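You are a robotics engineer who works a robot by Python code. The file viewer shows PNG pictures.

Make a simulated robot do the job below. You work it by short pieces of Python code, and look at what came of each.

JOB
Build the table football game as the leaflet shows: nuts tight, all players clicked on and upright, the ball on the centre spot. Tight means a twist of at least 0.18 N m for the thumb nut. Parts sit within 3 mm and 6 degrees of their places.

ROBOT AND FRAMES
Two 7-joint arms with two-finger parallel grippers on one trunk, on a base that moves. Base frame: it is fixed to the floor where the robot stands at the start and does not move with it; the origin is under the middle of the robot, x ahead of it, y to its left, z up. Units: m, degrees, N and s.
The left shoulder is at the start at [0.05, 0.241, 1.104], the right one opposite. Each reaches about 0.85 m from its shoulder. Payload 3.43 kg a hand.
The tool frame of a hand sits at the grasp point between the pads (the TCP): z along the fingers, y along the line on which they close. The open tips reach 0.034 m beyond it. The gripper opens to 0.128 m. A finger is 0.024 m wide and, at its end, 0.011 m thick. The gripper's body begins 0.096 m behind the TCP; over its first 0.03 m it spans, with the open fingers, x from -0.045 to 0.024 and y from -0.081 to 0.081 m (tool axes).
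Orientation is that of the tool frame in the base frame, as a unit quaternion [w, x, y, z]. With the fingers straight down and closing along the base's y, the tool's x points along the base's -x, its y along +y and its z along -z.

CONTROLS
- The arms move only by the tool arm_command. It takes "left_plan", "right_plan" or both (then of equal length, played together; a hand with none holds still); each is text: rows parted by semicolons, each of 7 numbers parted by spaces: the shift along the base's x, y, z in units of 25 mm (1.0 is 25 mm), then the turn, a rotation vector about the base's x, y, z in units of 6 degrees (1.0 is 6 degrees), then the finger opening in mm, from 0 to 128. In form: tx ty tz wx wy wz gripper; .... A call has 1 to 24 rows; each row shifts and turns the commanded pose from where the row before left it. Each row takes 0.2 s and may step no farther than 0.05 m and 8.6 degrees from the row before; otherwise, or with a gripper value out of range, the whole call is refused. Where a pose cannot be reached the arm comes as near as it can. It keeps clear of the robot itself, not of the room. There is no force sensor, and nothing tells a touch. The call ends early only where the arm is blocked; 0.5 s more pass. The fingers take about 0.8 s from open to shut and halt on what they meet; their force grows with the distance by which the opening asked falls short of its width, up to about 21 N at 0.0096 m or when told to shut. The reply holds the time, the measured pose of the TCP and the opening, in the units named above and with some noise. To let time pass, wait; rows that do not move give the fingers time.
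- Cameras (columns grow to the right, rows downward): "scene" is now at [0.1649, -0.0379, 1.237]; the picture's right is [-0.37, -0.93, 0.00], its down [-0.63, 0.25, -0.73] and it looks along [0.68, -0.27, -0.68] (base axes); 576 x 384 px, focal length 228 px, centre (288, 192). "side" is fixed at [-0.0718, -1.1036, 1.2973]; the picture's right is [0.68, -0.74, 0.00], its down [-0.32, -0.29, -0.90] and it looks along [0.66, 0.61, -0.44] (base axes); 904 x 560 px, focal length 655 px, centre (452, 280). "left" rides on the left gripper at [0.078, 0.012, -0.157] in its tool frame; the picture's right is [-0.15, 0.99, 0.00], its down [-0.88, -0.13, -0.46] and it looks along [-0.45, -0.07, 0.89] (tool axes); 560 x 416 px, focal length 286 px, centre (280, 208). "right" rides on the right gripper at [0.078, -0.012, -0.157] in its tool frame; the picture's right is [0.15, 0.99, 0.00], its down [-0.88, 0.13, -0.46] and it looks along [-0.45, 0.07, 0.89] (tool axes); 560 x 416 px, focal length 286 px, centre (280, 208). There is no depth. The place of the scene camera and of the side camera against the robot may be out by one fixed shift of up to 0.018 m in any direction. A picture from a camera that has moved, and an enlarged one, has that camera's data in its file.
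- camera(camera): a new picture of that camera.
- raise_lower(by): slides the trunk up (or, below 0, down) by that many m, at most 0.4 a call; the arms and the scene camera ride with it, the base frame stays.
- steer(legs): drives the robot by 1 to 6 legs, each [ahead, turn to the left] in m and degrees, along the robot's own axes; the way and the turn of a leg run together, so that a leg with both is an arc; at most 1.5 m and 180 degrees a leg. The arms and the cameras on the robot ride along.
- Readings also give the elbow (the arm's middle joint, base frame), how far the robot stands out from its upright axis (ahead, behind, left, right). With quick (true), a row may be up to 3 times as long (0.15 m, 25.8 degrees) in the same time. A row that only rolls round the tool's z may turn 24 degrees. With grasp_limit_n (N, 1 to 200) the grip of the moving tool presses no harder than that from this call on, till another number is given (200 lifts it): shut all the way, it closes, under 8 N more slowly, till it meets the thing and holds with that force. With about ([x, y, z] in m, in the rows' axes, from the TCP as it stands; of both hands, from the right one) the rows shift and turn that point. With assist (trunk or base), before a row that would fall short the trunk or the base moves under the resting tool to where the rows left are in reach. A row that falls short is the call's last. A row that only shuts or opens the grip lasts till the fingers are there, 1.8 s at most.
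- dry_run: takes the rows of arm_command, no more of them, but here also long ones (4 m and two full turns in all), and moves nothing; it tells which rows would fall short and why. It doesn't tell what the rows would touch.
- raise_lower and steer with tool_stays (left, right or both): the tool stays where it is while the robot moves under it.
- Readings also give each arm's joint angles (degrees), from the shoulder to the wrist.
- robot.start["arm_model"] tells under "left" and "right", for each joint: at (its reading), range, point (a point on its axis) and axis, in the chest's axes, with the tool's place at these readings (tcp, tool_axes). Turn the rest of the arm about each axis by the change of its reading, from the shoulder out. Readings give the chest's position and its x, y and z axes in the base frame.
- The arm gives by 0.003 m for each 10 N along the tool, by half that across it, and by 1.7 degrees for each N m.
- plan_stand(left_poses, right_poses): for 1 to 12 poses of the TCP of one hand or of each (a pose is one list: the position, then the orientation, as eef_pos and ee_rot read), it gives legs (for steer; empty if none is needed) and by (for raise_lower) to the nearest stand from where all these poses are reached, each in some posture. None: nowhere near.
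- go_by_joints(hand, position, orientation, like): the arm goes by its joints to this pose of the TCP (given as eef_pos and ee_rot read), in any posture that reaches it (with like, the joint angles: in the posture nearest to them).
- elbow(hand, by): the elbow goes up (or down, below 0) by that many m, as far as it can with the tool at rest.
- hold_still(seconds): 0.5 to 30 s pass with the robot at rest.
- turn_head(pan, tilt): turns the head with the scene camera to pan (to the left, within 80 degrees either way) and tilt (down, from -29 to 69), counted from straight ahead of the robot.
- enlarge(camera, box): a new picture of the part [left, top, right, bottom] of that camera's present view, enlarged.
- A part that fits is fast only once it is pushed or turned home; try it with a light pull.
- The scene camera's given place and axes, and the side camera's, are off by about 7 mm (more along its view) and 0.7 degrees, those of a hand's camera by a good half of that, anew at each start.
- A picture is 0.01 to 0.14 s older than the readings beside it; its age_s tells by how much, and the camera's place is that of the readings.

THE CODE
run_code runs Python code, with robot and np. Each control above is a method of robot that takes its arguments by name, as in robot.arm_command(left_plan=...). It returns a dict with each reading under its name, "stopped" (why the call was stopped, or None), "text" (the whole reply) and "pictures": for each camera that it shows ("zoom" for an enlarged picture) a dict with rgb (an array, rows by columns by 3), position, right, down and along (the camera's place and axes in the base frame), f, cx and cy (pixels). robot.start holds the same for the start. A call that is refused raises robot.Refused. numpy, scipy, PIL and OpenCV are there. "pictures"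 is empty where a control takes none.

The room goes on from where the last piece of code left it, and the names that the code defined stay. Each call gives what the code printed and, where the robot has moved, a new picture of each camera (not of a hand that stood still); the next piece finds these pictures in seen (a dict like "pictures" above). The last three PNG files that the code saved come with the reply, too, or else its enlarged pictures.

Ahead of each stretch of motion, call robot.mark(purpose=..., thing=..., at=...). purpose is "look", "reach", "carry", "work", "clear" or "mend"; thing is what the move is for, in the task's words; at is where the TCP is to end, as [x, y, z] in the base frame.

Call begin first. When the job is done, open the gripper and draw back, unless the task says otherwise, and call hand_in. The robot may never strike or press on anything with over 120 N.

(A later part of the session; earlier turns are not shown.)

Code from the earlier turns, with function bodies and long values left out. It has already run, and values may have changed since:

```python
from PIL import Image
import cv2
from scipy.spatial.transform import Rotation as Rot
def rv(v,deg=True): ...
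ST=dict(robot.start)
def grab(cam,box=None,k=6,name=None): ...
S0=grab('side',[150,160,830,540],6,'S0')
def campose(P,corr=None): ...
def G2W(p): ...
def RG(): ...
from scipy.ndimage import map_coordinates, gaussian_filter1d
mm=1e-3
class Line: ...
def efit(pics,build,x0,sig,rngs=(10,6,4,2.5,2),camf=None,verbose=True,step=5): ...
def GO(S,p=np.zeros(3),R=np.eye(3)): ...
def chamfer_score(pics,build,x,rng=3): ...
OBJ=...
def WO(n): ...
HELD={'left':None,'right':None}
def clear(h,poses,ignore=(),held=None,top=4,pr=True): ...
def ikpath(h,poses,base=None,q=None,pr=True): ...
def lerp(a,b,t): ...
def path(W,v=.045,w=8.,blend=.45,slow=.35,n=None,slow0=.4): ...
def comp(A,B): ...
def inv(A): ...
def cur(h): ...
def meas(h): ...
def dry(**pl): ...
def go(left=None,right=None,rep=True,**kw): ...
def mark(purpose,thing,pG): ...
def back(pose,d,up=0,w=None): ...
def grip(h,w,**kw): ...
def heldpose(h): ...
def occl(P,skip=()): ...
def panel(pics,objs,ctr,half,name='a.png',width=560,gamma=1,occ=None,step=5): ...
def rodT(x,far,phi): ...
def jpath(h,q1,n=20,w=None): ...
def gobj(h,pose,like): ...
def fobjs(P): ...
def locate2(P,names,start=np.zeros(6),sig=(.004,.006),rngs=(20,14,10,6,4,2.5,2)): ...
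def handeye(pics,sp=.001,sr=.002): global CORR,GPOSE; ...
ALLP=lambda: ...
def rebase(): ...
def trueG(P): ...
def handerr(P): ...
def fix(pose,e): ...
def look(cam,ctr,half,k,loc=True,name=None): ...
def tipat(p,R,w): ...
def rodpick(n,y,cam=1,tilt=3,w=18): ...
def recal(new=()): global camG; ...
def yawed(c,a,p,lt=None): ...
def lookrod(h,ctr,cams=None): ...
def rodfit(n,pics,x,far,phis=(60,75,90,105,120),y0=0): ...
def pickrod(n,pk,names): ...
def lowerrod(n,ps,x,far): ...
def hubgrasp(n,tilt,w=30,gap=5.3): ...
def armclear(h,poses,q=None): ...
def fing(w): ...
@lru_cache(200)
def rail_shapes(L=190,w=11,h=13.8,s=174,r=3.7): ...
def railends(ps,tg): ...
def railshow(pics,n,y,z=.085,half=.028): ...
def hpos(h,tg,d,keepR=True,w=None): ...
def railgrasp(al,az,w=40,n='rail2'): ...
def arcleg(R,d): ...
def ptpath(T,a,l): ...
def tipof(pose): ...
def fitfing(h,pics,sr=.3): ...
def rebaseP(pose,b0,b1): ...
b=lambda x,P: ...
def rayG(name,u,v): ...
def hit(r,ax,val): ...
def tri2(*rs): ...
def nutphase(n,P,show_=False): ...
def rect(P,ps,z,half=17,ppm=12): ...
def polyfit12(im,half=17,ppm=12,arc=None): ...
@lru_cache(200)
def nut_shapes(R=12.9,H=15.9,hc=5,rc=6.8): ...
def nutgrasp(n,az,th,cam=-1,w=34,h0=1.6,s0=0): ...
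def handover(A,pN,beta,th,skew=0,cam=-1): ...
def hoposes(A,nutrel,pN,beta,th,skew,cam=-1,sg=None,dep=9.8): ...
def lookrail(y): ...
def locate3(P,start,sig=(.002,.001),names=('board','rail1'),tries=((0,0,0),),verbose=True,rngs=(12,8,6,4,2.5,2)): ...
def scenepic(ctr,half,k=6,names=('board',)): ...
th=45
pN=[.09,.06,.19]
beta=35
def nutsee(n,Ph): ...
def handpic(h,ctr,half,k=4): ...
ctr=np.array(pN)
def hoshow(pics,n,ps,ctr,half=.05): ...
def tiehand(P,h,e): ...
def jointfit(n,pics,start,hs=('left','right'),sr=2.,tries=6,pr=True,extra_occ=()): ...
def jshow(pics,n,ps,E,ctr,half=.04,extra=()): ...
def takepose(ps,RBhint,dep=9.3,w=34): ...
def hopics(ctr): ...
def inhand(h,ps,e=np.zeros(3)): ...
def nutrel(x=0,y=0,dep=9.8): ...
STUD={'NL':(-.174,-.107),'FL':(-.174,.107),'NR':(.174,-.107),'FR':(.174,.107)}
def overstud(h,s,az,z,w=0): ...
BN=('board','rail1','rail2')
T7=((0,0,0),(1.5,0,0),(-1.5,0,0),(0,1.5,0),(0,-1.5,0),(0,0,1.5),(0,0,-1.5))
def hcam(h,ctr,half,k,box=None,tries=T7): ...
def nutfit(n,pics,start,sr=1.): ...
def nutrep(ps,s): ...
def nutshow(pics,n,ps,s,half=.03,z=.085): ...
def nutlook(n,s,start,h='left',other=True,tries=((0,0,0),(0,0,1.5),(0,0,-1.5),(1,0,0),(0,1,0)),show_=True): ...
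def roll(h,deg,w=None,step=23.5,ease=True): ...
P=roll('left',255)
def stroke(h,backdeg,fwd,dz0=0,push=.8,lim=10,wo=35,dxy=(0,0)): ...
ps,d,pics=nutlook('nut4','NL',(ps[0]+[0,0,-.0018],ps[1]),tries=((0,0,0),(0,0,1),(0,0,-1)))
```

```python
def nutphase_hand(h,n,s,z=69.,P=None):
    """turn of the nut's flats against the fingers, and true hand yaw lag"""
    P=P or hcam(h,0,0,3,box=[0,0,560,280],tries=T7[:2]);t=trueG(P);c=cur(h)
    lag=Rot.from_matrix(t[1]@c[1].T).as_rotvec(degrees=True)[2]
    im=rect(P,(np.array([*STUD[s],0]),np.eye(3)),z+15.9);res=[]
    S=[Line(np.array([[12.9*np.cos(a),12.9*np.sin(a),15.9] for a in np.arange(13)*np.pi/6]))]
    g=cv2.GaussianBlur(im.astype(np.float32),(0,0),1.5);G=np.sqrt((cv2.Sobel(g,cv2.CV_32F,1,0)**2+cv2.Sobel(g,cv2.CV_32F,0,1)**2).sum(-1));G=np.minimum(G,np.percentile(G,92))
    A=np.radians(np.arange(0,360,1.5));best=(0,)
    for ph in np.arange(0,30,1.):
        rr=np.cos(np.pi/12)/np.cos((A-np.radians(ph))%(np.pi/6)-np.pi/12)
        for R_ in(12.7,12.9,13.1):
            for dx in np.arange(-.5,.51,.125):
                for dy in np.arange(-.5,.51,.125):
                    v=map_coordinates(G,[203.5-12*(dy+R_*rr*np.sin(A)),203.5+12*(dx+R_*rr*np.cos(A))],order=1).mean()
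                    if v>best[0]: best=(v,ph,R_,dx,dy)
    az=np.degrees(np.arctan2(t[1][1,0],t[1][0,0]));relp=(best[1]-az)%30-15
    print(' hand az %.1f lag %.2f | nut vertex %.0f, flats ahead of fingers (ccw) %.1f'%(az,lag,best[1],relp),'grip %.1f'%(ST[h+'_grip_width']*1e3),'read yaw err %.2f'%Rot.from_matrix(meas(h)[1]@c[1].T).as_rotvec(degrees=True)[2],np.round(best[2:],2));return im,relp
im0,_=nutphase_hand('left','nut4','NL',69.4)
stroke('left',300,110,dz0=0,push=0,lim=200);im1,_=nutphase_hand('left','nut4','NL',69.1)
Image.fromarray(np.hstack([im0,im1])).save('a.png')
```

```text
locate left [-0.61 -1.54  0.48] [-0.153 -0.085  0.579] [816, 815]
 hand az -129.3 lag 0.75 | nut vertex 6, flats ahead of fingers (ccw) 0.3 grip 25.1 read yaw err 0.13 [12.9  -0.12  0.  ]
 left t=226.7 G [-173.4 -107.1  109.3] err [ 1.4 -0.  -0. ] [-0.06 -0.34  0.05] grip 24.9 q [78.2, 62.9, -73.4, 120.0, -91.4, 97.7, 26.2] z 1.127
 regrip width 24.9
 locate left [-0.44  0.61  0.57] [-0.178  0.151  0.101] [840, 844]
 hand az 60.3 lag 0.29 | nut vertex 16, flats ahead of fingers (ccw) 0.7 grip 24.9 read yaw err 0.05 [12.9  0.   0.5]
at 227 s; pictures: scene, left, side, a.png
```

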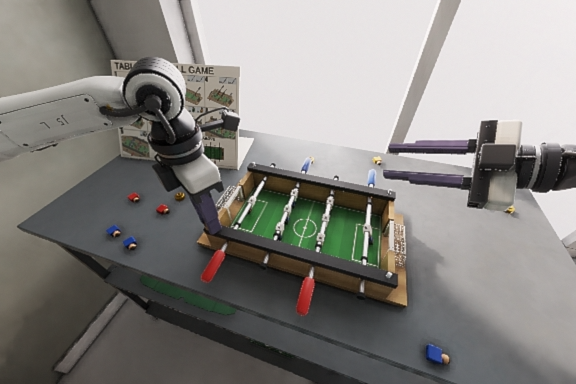

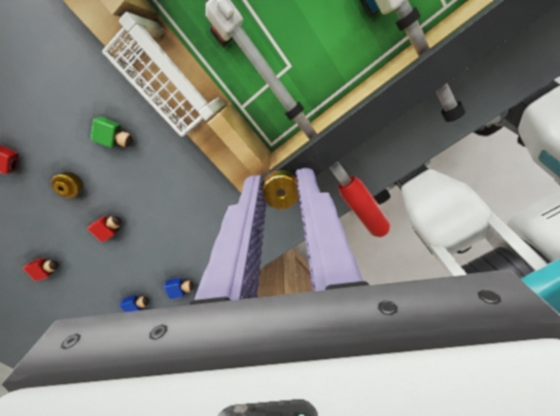

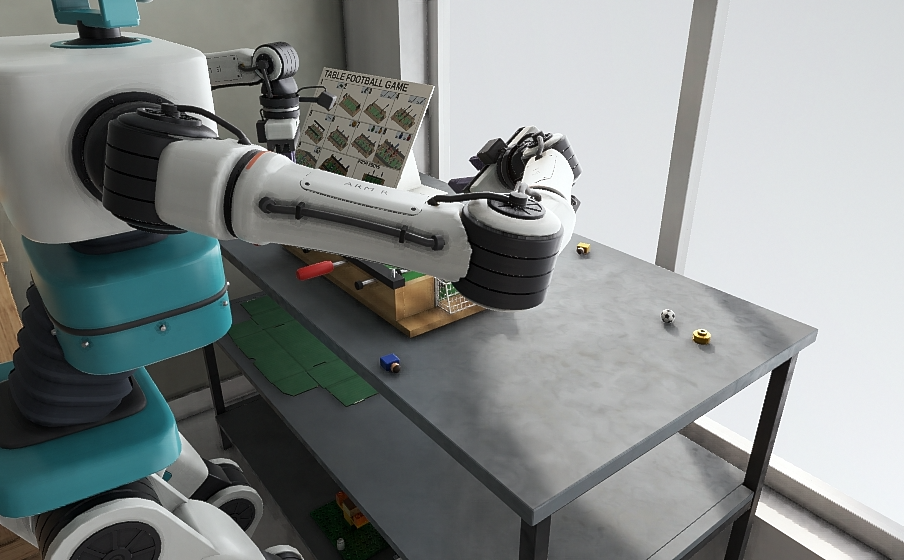

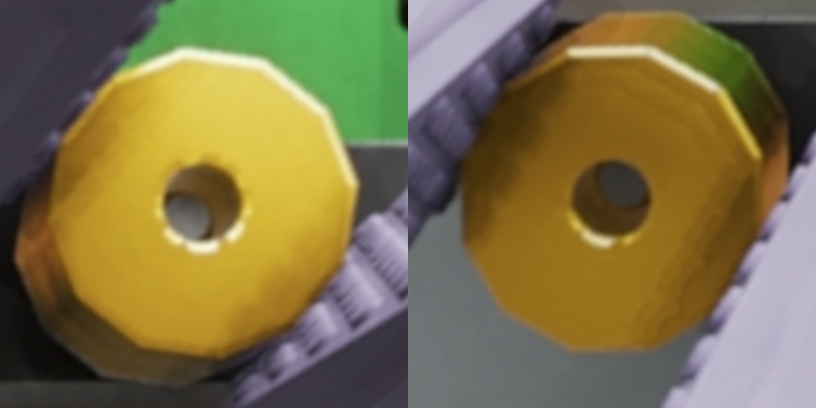

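```python
ims=[]
for i in range(4):
    go(left=roll('left',45,step=15,ease=False));im,rp=nutphase_hand('left','nut4','NL',69.0);ims.append(im)
    if abs(rp)>2.5: break
Image.fromarray(np.hstack(ims)).save('a.png')
```

```text
left t=227.6 G [-173.3 -107.   109.2] err [ 1.5 -0.  -0.1] [-0.38 -0.17  0.23] grip 24.9 q [77.5, 62.6, -72.5, 120.0, -91.5, 98.4, -18.7] z 1.127
 locate left [3.2  0.41 1.11] [-0.025  0.122  1.428] [887, 906]
 hand az 16.4 lag 1.42 | nut vertex 2, flats ahead of fingers (ccw) 0.6 grip 24.9 read yaw err 0.23 [12.9  -0.12  0.5 ]
 left t=228.5 G [-173.2 -107.1  109.1] err [ 1.6 -0.1 -0.2] [-0.16  0.03 -0.02] grip 24.9 q [79.3, 62.7, -74.4, 119.9, -91.0, 97.9, -63.6] z 1.127
 locate left [ 2.34 -1.69  1.14] [0.109 0.17  0.743] [941, 941]
 hand az -29.2 lag 0.78 | nut vertex 16, flats ahead of fingers (ccw) 0.2 grip 24.9 read yaw err -0.02 [12.9   0.12  0.38]
 left t=229.4 G [-173.1 -107.2  109. ] err [ 1.6 -0.2 -0.3] [-0.16  0.2   0.33] grip 24.9 q [78.5, 62.5, -73.4, 120.1, -91.4, 98.4, -108.1] z 1.127
 locate left [ 1.79 -0.72  1.19] [-0.028  0.018  0.311] [831, 829]
 hand az -74.3 lag 0.70 | nut vertex 1, flats ahead of fingers (ccw) 0.3 grip 24.9 read yaw err 0.33 [12.9  -0.12  0.  ]
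 left t=230.6 G [-173.2 -107.2  108.9] err [ 1.5 -0.2 -0.4] [0.02 0.11 0.3 ] grip 24.9 q [81.1, 62.9, -75.8, 120.2, -90.5, 97.6, -153.1] z 1.122
 locate left [-0.1  -1.    0.97] [-0.025 -0.006  0.115] [788, 789]
 hand az -119.6 lag 0.37 | nut vertex 17, flats ahead of fingers (ccw) 1.6 grip 24.9 read yaw err 0.30 [12.9  -0.25  0.  ]
at 231 s; pictures: scene, left, side, a.png
```

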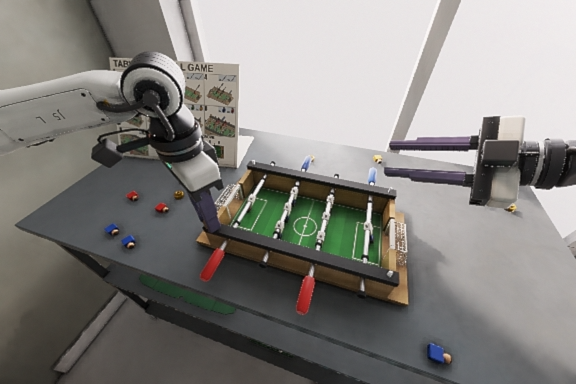

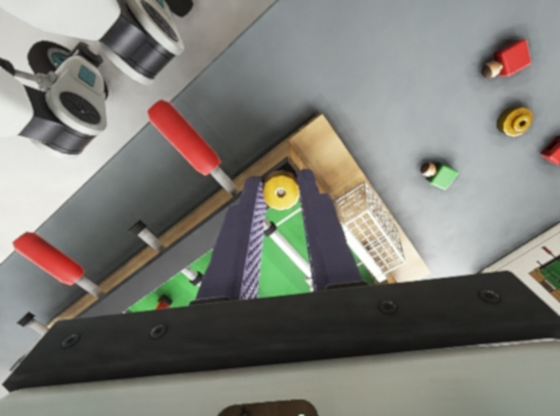

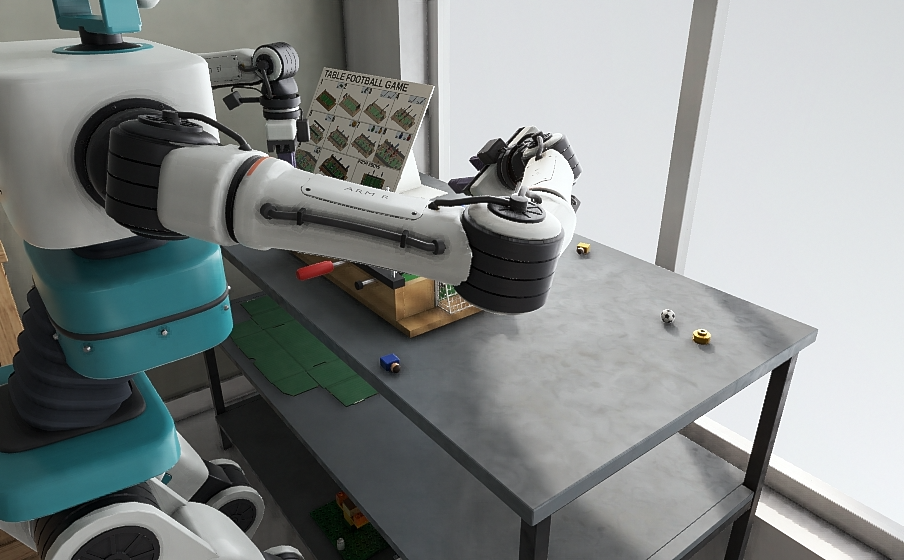

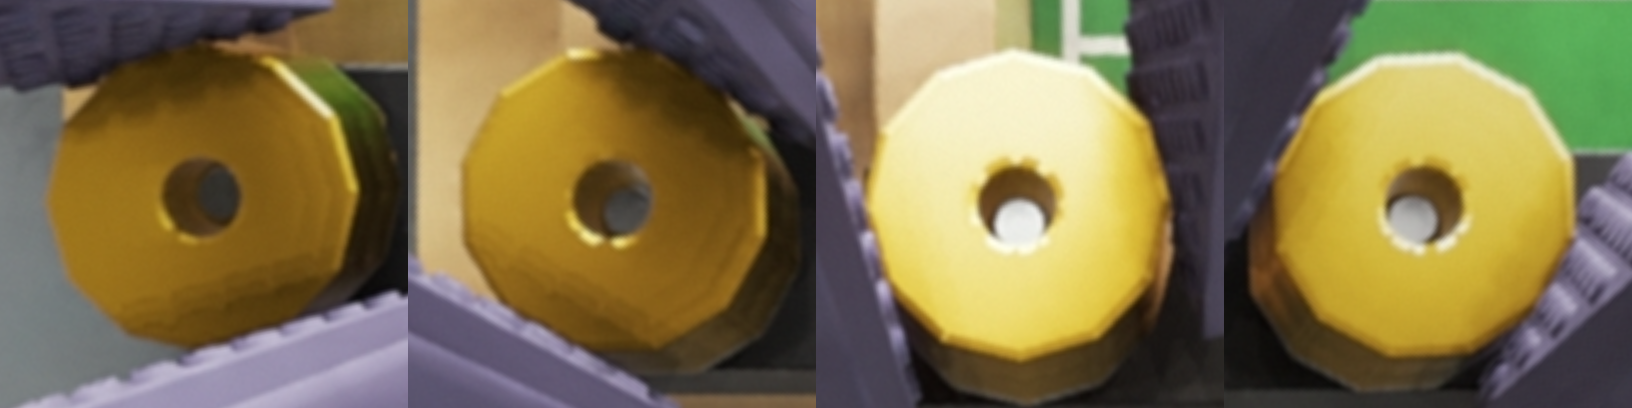

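```python
ps,d,pics=nutlook('nut4','NL',(ps[0]+[0,0,-.0007],rv([0,0,-290])@ps[1]),tries=((0,0,0),(0,0,1),(0,0,-1)))
def boardshift():
    Pd=grab('side',[270,170,540,345],6);Pd['d']=S0['d'].copy();occl(Pd)
    b=lambda x,P:([GO(OBJ['board'][0],np.r_[x[:2]*mm,0],rv([0,0,x[2]]))],occl(P))
    x=efit([Pd],b,np.zeros(3),[2,2,.5],verbose=False);print(' board shift (side cam)',x.round(2),round(chamfer_score([Pd],b,x)));return x
boardshift()
```

```text
locate scene [-6.08  0.19  0.04] [ 0.038 -0.013 -0.045] [2506, 2504, 2507]
 locate left [-0.13 -1.    1.01] [-0.024 -0.01   0.115] [789, 788, 787]
 locate right [ 2.19 -0.8  -0.84] [ 0.15  -0.067  0.166] [1415, 1415]
 scores [161, 161, 161] spread [0. 0. 0.]
 nut collar: dx,dy [-0.24  0.12] z 68.68 tilt [ 0.1 -0.5]
 board shift (side cam) [ 0.12 -0.4   0.08] 786
at 231 s; pictures: a.png
```

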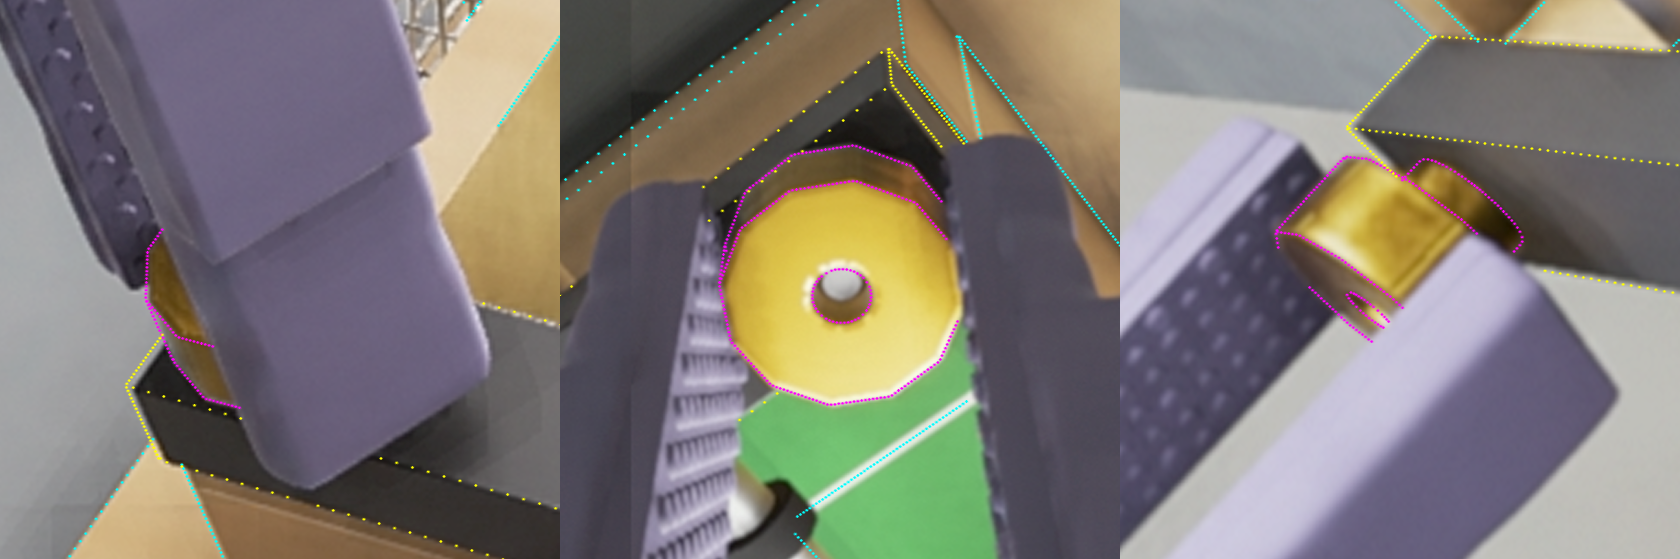

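```python
def regrip(h,backdeg,lim=200,wo=35,d=(0,0,0)):
    c=cur(h);go(**{h:[(c[0],c[1],wo)]},rep=False,grasp_limit_n=lim)
    P=roll(h,-backdeg);e=P[-1];p1=(e[0]+np.array(d)*mm,e[1],wo)
    go(**{h:P+([p1] if any(d) else [])+[(p1[0],p1[1],0)]})
regrip('left',210,d=(0,.3,-.5));ims=[]
for i in range(5):
    go(left=roll('left',40,step=14,ease=False)+[roll('left',40)[-1]]);im,rp=nutphase_hand('left','nut4','NL',68.6);ims.append(im)
    if abs(rp)>3: break
Image.fromarray(np.hstack(ims)).save('a.png');boardshift()
```

```text
left t=234.6 G [-173.8 -106.3  108.3] err [ 0.9  0.4 -0.5] [ 0.01 -0.11  0.19] grip 24.8 q [76.7, 62.6, -71.8, 120.0, -92.1, 98.4, 56.3] z 1.128
 left t=235.6 G [-172.5 -106.5  107.9] err [ 2.3  0.3 -0.9] [ 0.   -0.    0.49] grip 24.9 q [78.8, 62.8, -73.9, 120.1, -91.3, 97.8, 16.9] z 1.126
 locate left [0.62 0.18 0.95] [-0.138  0.104  0.095] [932, 934]
 hand az 50.6 lag 0.59 | nut vertex 15, flats ahead of fingers (ccw) 9.4 grip 24.9 read yaw err 0.49 [13.1  -0.12  0.5 ]
 board shift (side cam) [ 0.15 -0.4   0.09] 822
at 236 s; pictures: scene, left, side, a.png
```

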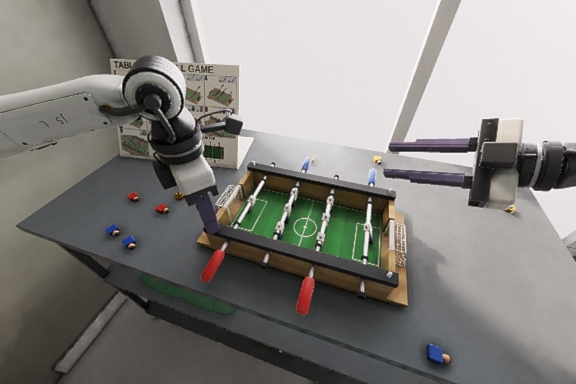

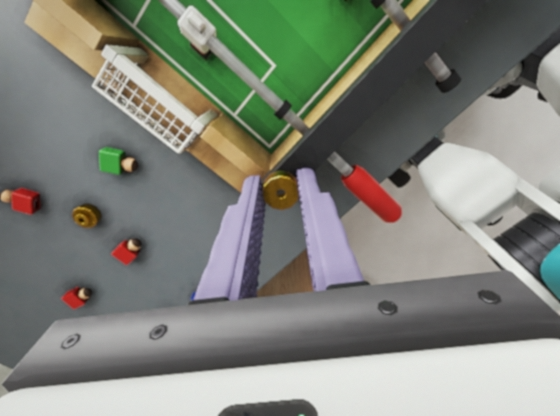

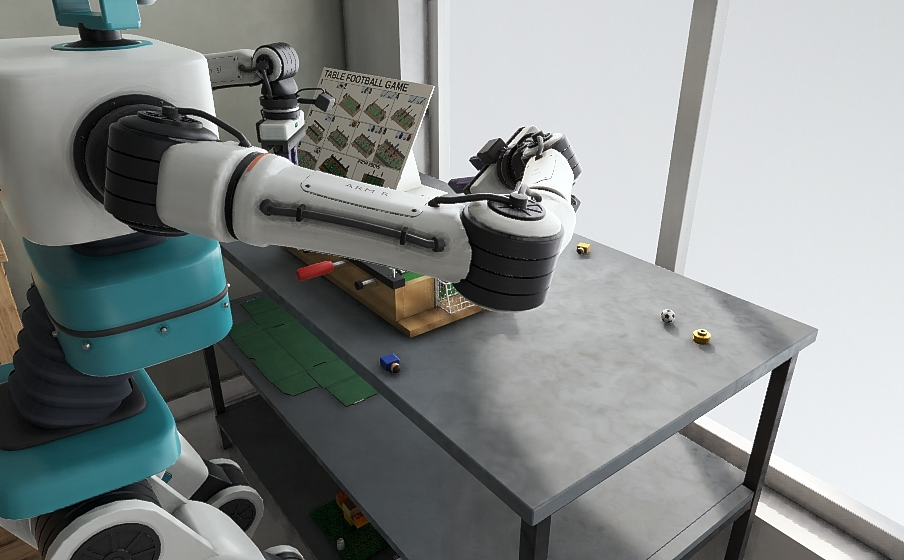

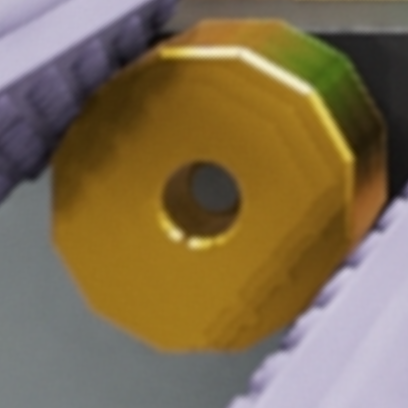

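```python
go(left=roll('left',20,step=10,ease=False)+[roll('left',20)[-1]]);im,rp=nutphase_hand('left','nut4','NL',68.6)
Image.fromarray(im).save('a.png');boardshift()
```

```text
left t=236.5 G [-172.5 -106.6  107.9] err [ 2.2  0.1 -0.9] [ 0.1  -0.05  0.33] grip 24.5 q [78.4, 62.9, -73.4, 120.2, -91.4, 97.9, -3.3] z 1.126
 locate left [1.09 1.34 2.48] [-0.101  0.2    0.001] [932, 934]
 hand az 30.5 lag 0.47 | nut vertex 15, flats ahead of fingers (ccw) -0.5 grip 24.5 read yaw err 0.33 [12.9  -0.12  0.38]
 board shift (side cam) [ 0.14 -0.4   0.09] 808
at 237 s; pictures: scene, left, side, a.png
```

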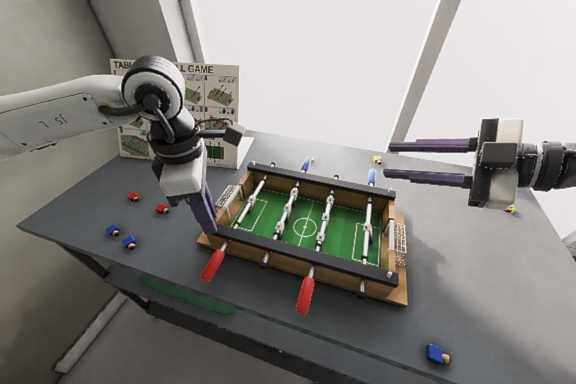

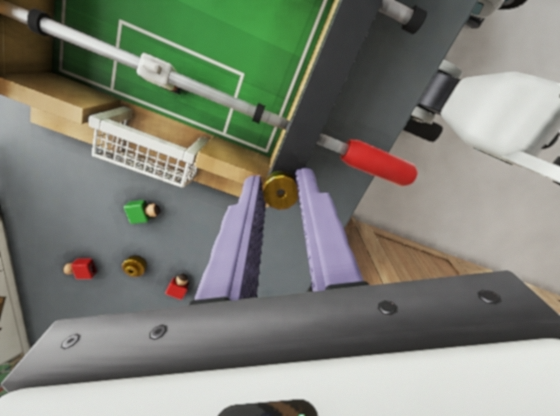

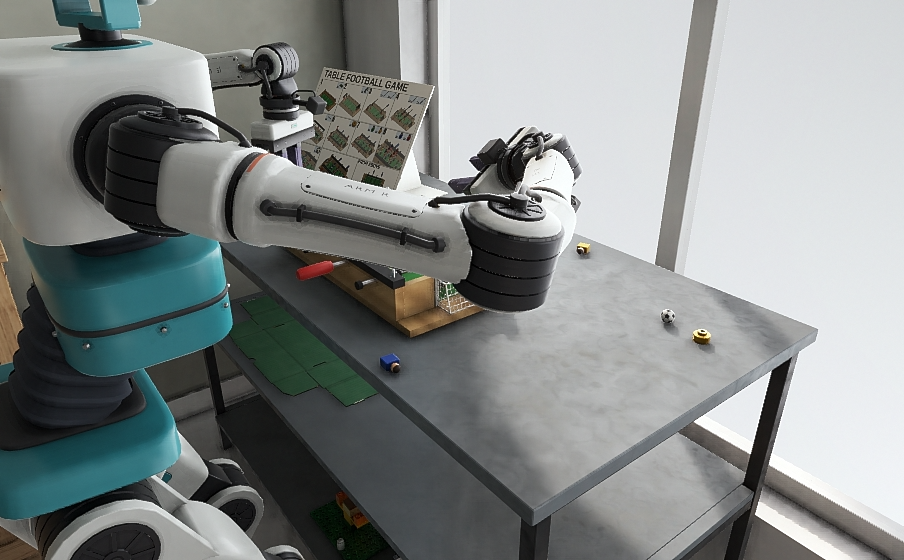

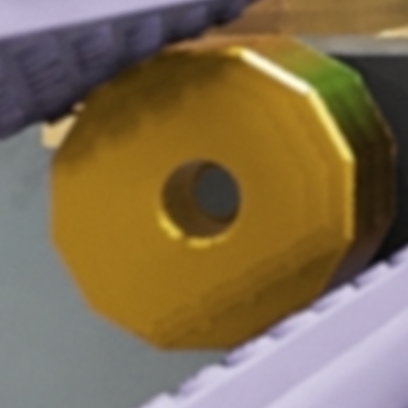

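```python
def trueyaw(h):
    P=hcam(h,0,0,4,box=[0,0,560,280],tries=T7[:2]);t=trueG(P);c=cur(h);l=Rot.from_matrix(t[1]@c[1].T).as_rotvec(degrees=True)
    print(' true-cmd',((t[0]-c[0])*1e3).round(2),l.round(3),'q7',ST[h+'_joint angles'][6]);return l[2]
y0=trueyaw('left');mark('clear','thumb nut',cur('left')[0]+[0,0,.05]);c=cur('left');go(left=[(c[0],c[1],38)]);y1=trueyaw('left');print('spring-back %.2f deg -> %.2f Nm'%(y0-y1,(y0-y1)/1.7))
Image.fromarray(np.zeros((8,8,3),np.uint8)).save('a.png')
```

```text
locate left [0.59 1.62 2.45] [-0.145  0.116 -0.028] [1115, 1119]
 true-cmd [-0.79  0.16 -0.19] [-0.128 -0.365  0.441] q7 -3.3
 left t=237.3 G [-172.6 -106.6  107.9] err [ 2.1  0.1 -0.9] [-0.05 -0.1   0.08] grip 38.3 q [78.4, 62.9, -73.4, 120.2, -91.4, 97.9, -3.5] z 1.126
 locate left [1.   0.37 0.61] [-0.171  0.114 -0.003] [1131, 1137]
 true-cmd [-0.91  0.19 -0.23] [-0.156 -0.378  0.123] q7 -3.5
spring-back 0.32 deg -> 0.19 Nm
at 237 s; pictures: scene, left, side, a.png
```

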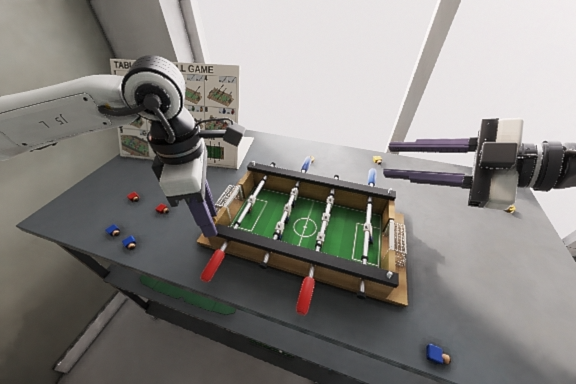

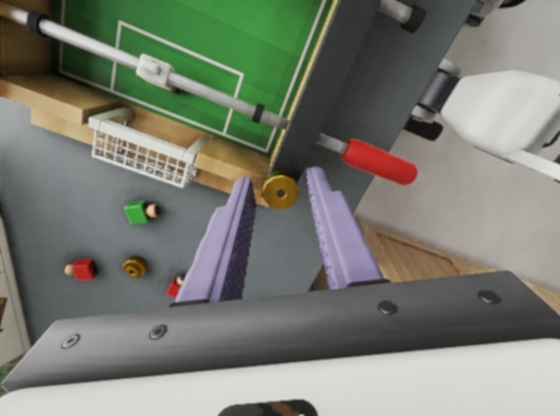

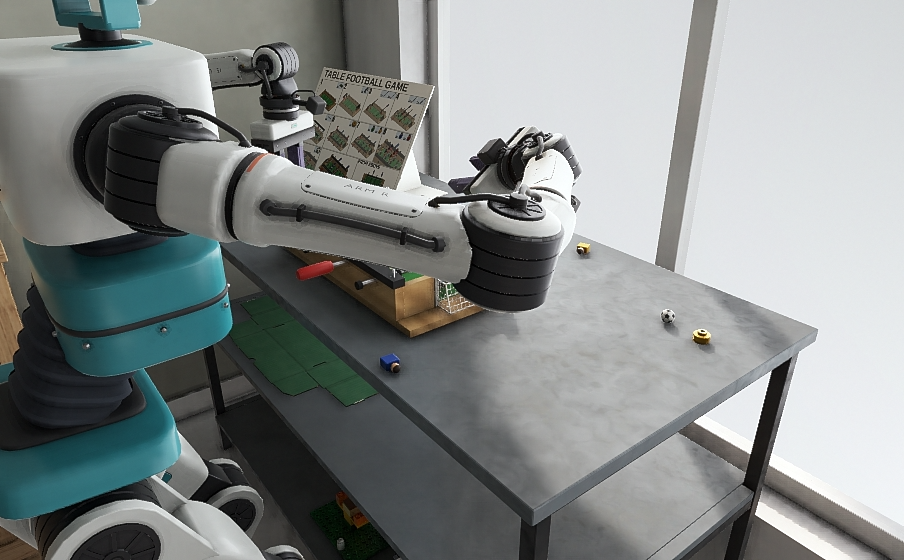

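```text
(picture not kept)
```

```python
HELD['left']=None;OBJ['nut4'][1:]=[np.array([*STUD['NL'],.06865]),rv([0,0,15])]
g=nutgrasp('nut3',-94,th,w=33,h0=1.2);nr=comp(inv(g[:2]),OBJ['nut3'][1:]);hA,hBp,nn=hoposes('right',nr,pN,beta,th,0);preB=back(hBp,.045,w=36)
o=cur('left');Pl=path([o,back(o,.05),(np.array([-.08,-.02,.21]),lerp(o,preB,.6)[1],38),preB])
hv=(g[0]+np.array([0,-.004,.022]),g[1],34);cr=cur('right');Pr=path([cr,(np.array([.37,.12,.17]),lerp(cr,hv,.6)[1],38),(hv[0]+[-.01,-.015,.035],hv[1],36),hv])
Pl=path([o,back(o,.05),(np.array([-.08,-.02,.21]),lerp(o,preB,.6)[1],38),preB],n=len(Pr))
print(len(Pl),len(Pr));clear('left',Pl);clear('right',Pr+[g],top=5);ikpath('left',Pl);ikpath('right',Pr+[g])
if dry(left=Pl,right=Pr):
    mark('reach','thumb nut',g[0]);go(left=Pl+[Pl[-1]],right=Pr+[Pr[-1]])
    Ph=look('right',OBJ['nut3'][1],.06,4,loc=False);Pd=look('side',OBJ['nut3'][1]+[0,0,.01],.06,6);x,he,im=nutsee('nut3',Ph)
    panel([Pd,Ph],[GO(fing(ST['right_grip_width']*1e3),*cur('right')[:2]),WO('nut3')],OBJ['nut3'][1]+[0,0,.005],.045,occ=lambda P:[],width=600,gamma=.8)
```

```text
17 17
 clear left ['fing-nut4 8@0', 'fing-board 20@0', 'fing-rail2 24@0', 'fing-rk 41@0']
 clear right ['fing-table 1@17', 'fing-nut3 4@17', 'fing-ball 26@17']
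 ik left maxerr 0.0@0 end [ 65.  50. -63.  95. -51.  45.  -4.] min j4 95 j7 -4..-3 j6 45..102
 ik right maxerr 0.0@17 end [  73.   48.  -88.   65. -123.   35.   39.] min j4 65 j7 39..75 j6 35..63
 dry: every row is in reach
 left t=241.2 G [ 21.9  43.3 212.4] err [ 0.9 -0.3 -1.1] [-0.31 -0.23  0.09] grip 36.3 q [61.4, 48.5, -55.5, 95.1, -56.8, 48.8, 0.4] z 1.116
 right t=241.2 G [496.2 213.2  41. ] err [-0.3 -0.5  1.3] [-0.09 -0.03  0.23] grip 33.7 q [83.8, 50.2, -101.2, 69.8, -118.0, 34.8, 42.3] z 1.116
 nut seen [-0.2 -1.5] hand implied [ 0.2 -1.5  0.6] meas [-0.3 -0.5  1.3] {'r': np.float64(13.18), 'amp': np.float64(0.155), 'vertex': np.float64(14.5), 'c': array([-0.43, -0.83])}
at 241 s; pictures: scene, right, left, side, a.png
```

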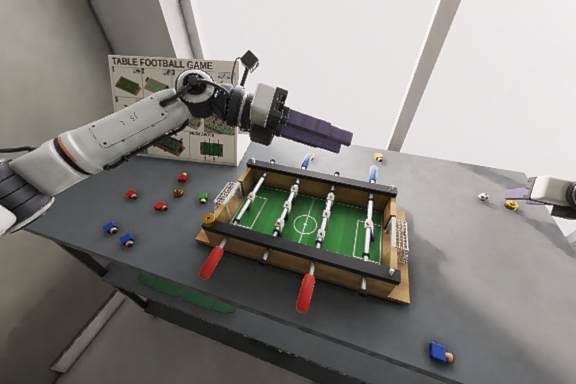

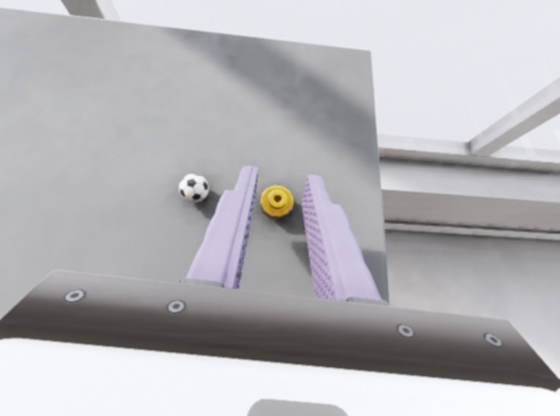

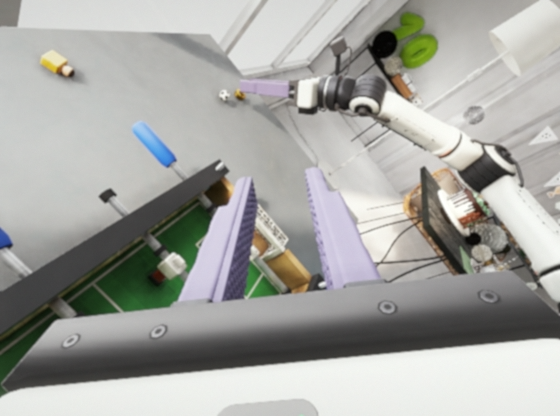

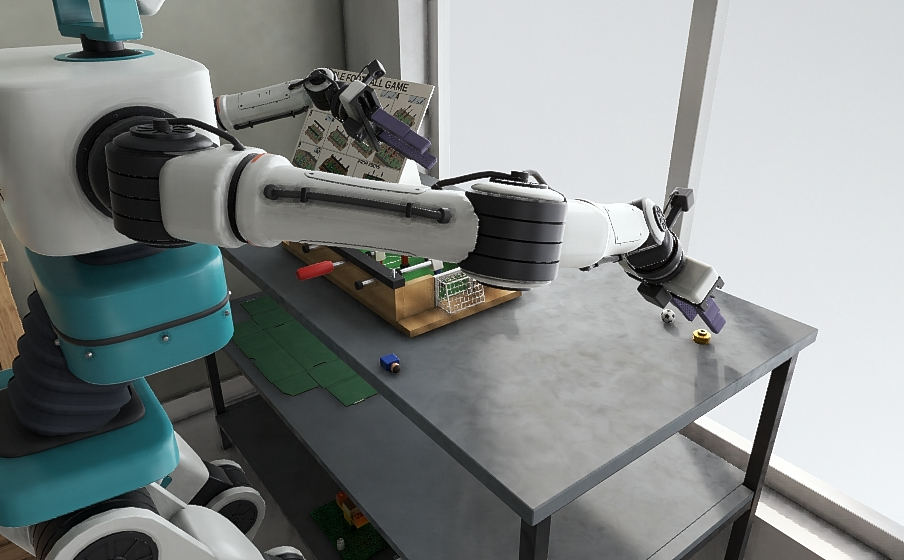

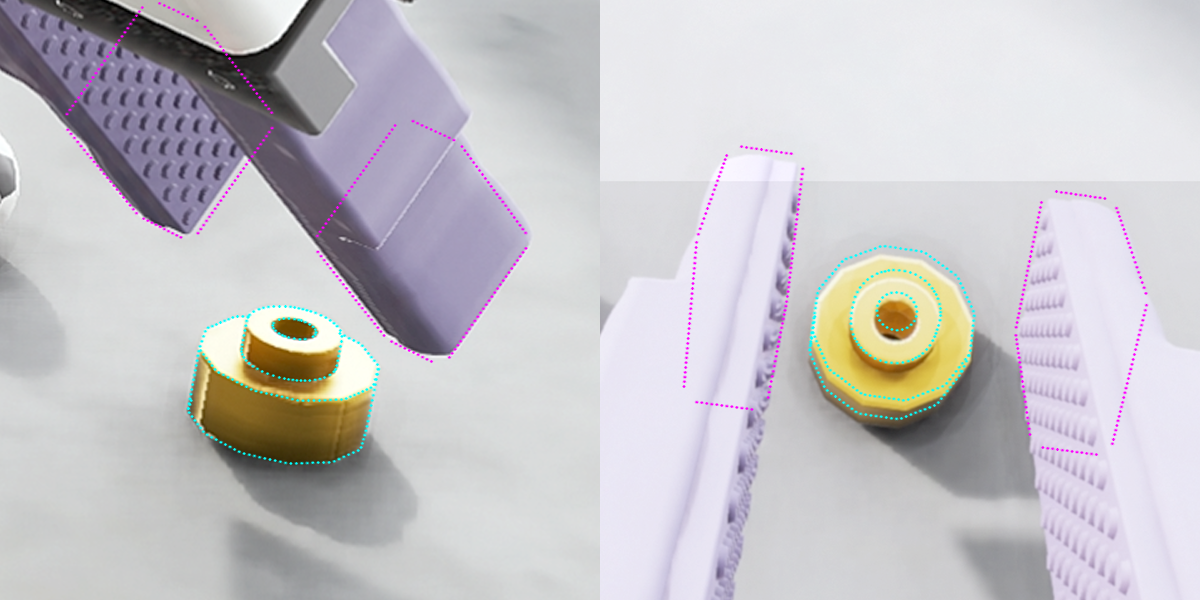

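```python
g=(g[0]+np.array([-.3,0,-.2])*mm,g[1],33);go(right=path([cur('right'),g],v=.012)+[g],rep=False)
grip('right',0,grasp_limit_n=5);grip('right',0,grasp_limit_n=12);w=ST['right_grip_width']*1e3
if 24<w<26.5:
    HELD['right']=('nut3',nr[0]+nr[1][:,2]*.0012,nr[1]);nr=HELD['right'][1:];hA,hBp,nn=hoposes('right',nr,pN,beta,th,0)
    c=cur('right');P=path([c,(c[0]+[-.006,-.025,.06],c[1],0),(np.array([.31,.11,.2]),lerp(c,hA,.55)[1],0),hA]);clear('right',P,ignore=('table',))
    mark('carry','thumb nut',hA[0]);go(right=P+[P[-1]])
    def hopics(ctr,half=.05,big=.05):
        Ps=scenepic([0.02,0.02,.1],(.28,.22),names=BN)
        return [handpic('right',ctr,half*1.2),handpic('left',ctr,half*1.2),Ps,look('side',ctr,half*1.2,6)]
    pics=hopics(ctr);ps,E=jointfit('nut3',pics,heldpose('right'),sr=1.,tries=6);inhand('left',ps,E['left']);jshow(pics,'nut3',ps,E,ctr-[.01,0,0],.045)
```

```text
right t=243.5 G [495.2 216.5  20.2] err [-1.1 -1.1  2.7] [ 0.17 -0.12  0.18] grip 25.1 q [81.8, 49.0, -100.5, 67.7, -118.7, 33.5, 42.4] z 1.108
 right t=244.0 G [495.2 216.5  20.2] err [-1.1 -1.1  2.7] [ 0.17 -0.12  0.18] grip 24.8 q [81.8, 49.0, -100.5, 67.7, -118.7, 33.5, 42.4] z 1.108
 clear right ['held-ball 39@0', 'fing-ball 41@0']
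 right t=247.9 G [124.3  58.  194.3] err [ 1.2 -0.3  1.7] [ 0.21 -0.16 -0.16] grip 24.8 q [74.2, 44.9, -76.3, 92.2, -47.4, 36.9, 84.8] z 1.113
 locate scene [-5.98  0.33  0.45] [ 0.044  0.015 -0.058] [2539, 2539, 2539]
 joint [632, 621, 621, 586, 581, 580] obj [-0.5  0.4  1.8  0.2 -0.1  0.1] {'left': array([1. , 0.4, 0. ]), 'right': array([1.3, 1.2, 0.4])} 2nd diff 0.9
 nut in left wide face xy [1.   0.79] depth -33.2 tilt xy [0.2 0. ]
at 248 s; pictures: scene, right, side, a.png
```

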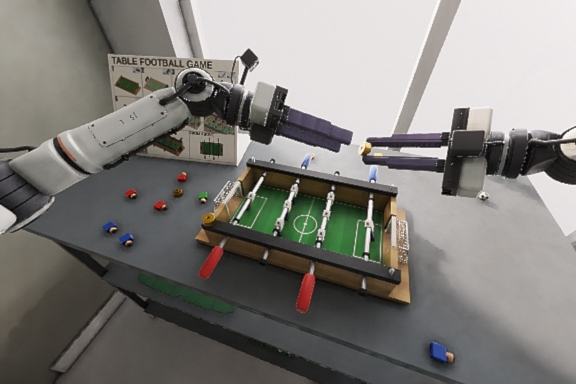

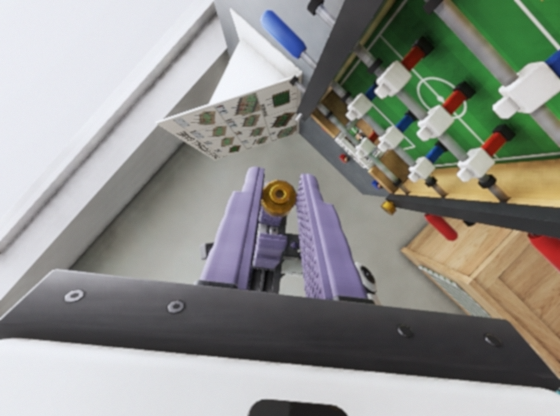

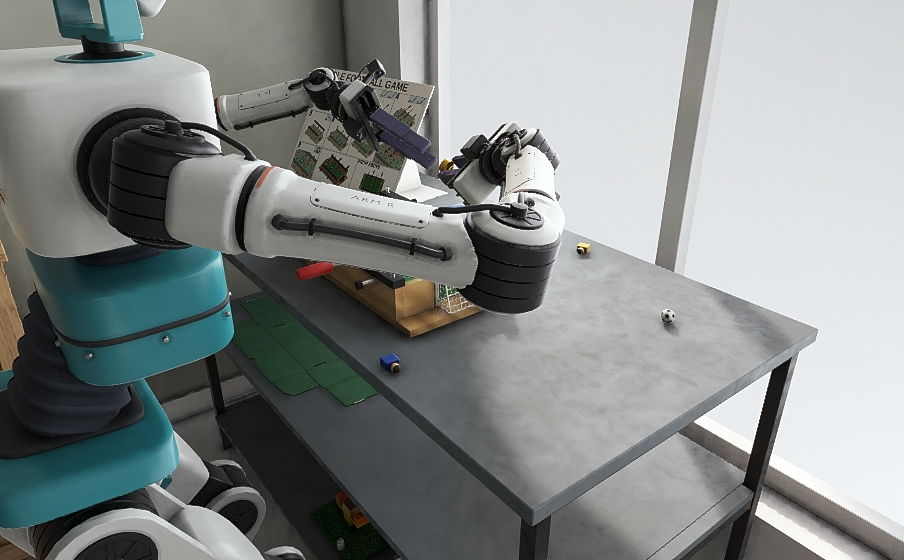

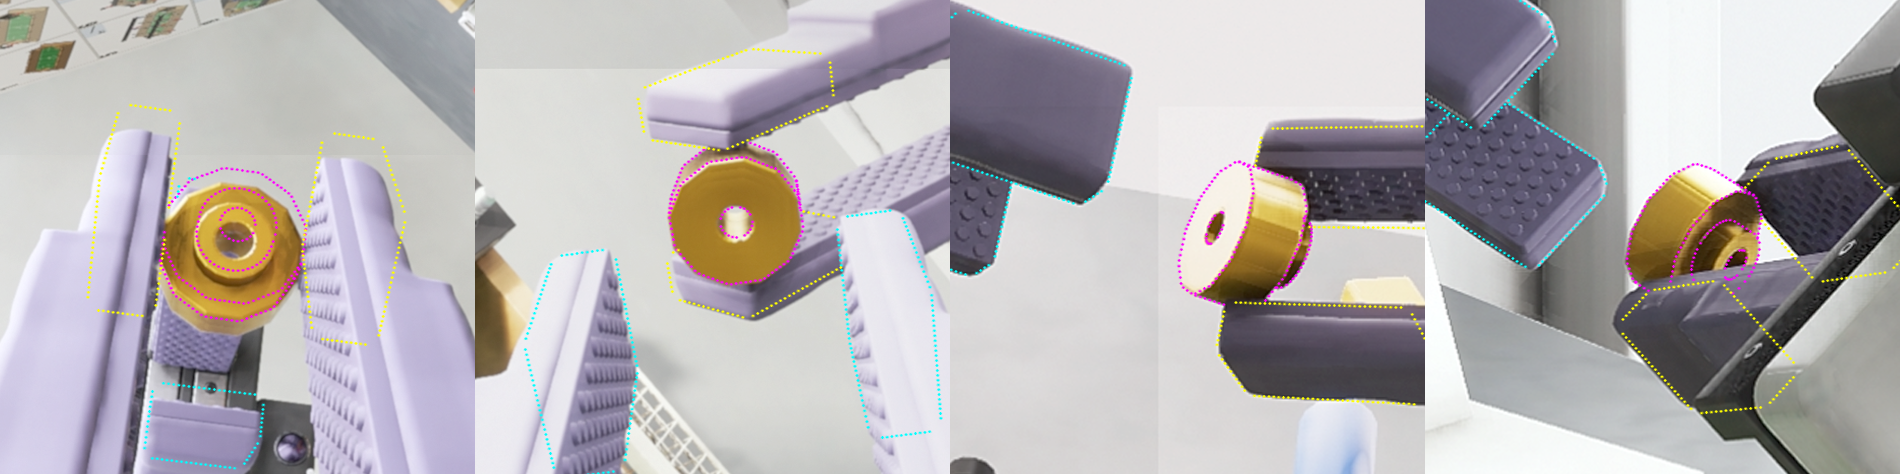

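```python
def tiehand(P,h,e):
    if 't0' not in P:
        d=P.pop('d',None);P['t0']=trueG(P);P['c0']=cur(h)
        if d is not None: P['d']=d
    o,R=campose(P);t=P['t0'];c=P['c0'];dR=RG()@c[1]@t[1].T@RG().T;o2=G2W(c[0]+e*mm)+dR@(o-G2W(t[0]));return o2,dR@R
ps,E=jointfit('nut3',pics,heldpose('right'),sr=1.,tries=6);inhand('left',ps,E['left']);inhand('right',ps,E['right']);jshow(pics,'nut3',ps,E,ctr-[.01,0,0],.045)
```

```text
joint [655, 654, 654, 653, 650, 649] obj [-0.4  0.6  2.  -0.5  0.4 -0. ] {'left': array([ 1. ,  0.3, -0. ]), 'right': array([1.2, 0.7, 1.9])} 2nd diff 0.0
 nut in left wide face xy [1.55 0.93] depth -33.3 tilt xy [-0.4 -0.3]
 nut in right wide face xy [-14.53  -0.11] depth -3.1 tilt xy [40.7  0.4]
at 248 s; pictures: a.png
```

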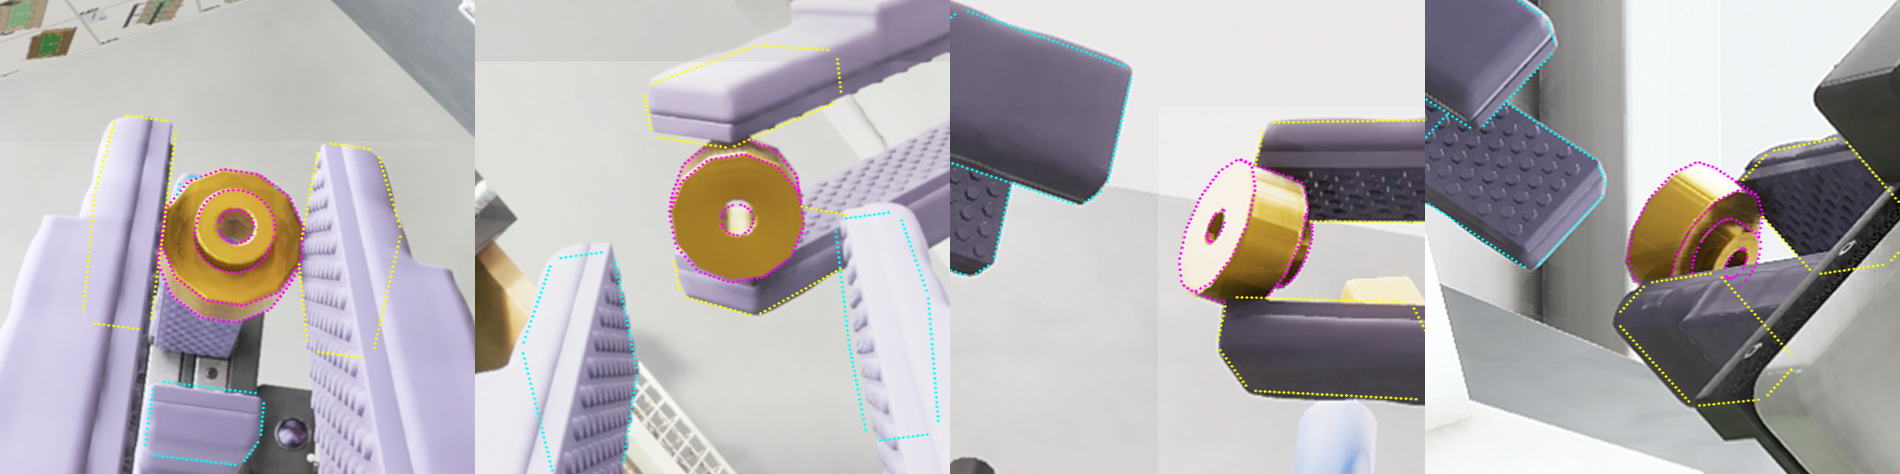

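```python
ps=(ps[0],heldpose('right')[1]);t=takepose(ps,hBp[1],dep=9.6,w=32);t=(t[0]-E['left']*mm,t[1],32)
mark('reach','thumb nut',t[0]);P=path([cur('left'),back(t,.018,w=32),t],v=.02);go(left=P+[t])
pics=hopics(ctr);ps2,E2=jointfit('nut3',pics,ps,sr=1.,tries=5);rl=inhand('left',ps2,E2['left']);jshow(pics,'nut3',ps2,E2,ctr,.036)
```

```text
left t=249.3 G [ 62.7  54.8 202.3] err [1.7 1.  0.8] [-0.15 -0.11  0.09] grip 32.5 q [63.9, 42.6, -58.6, 93.0, -61.2, 45.9, 4.0] z 1.105
 locate scene [-5.99  0.26  0.43] [ 0.041  0.014 -0.053] [2522, 2522, 2523]
 joint [625, 623, 605, 533, 459] obj [ 0.6 -0.4  1.   0.8 -0.9  0.3] {'left': array([2.2, 0.5, 0.2]), 'right': array([ 1.4, -0.1,  2.8])} 2nd diff 0.2
 nut in left wide face xy [-0.36  0.54] depth 10.5 tilt xy [1.  0.5]
at 249 s; pictures: scene, left, side, a.png
```

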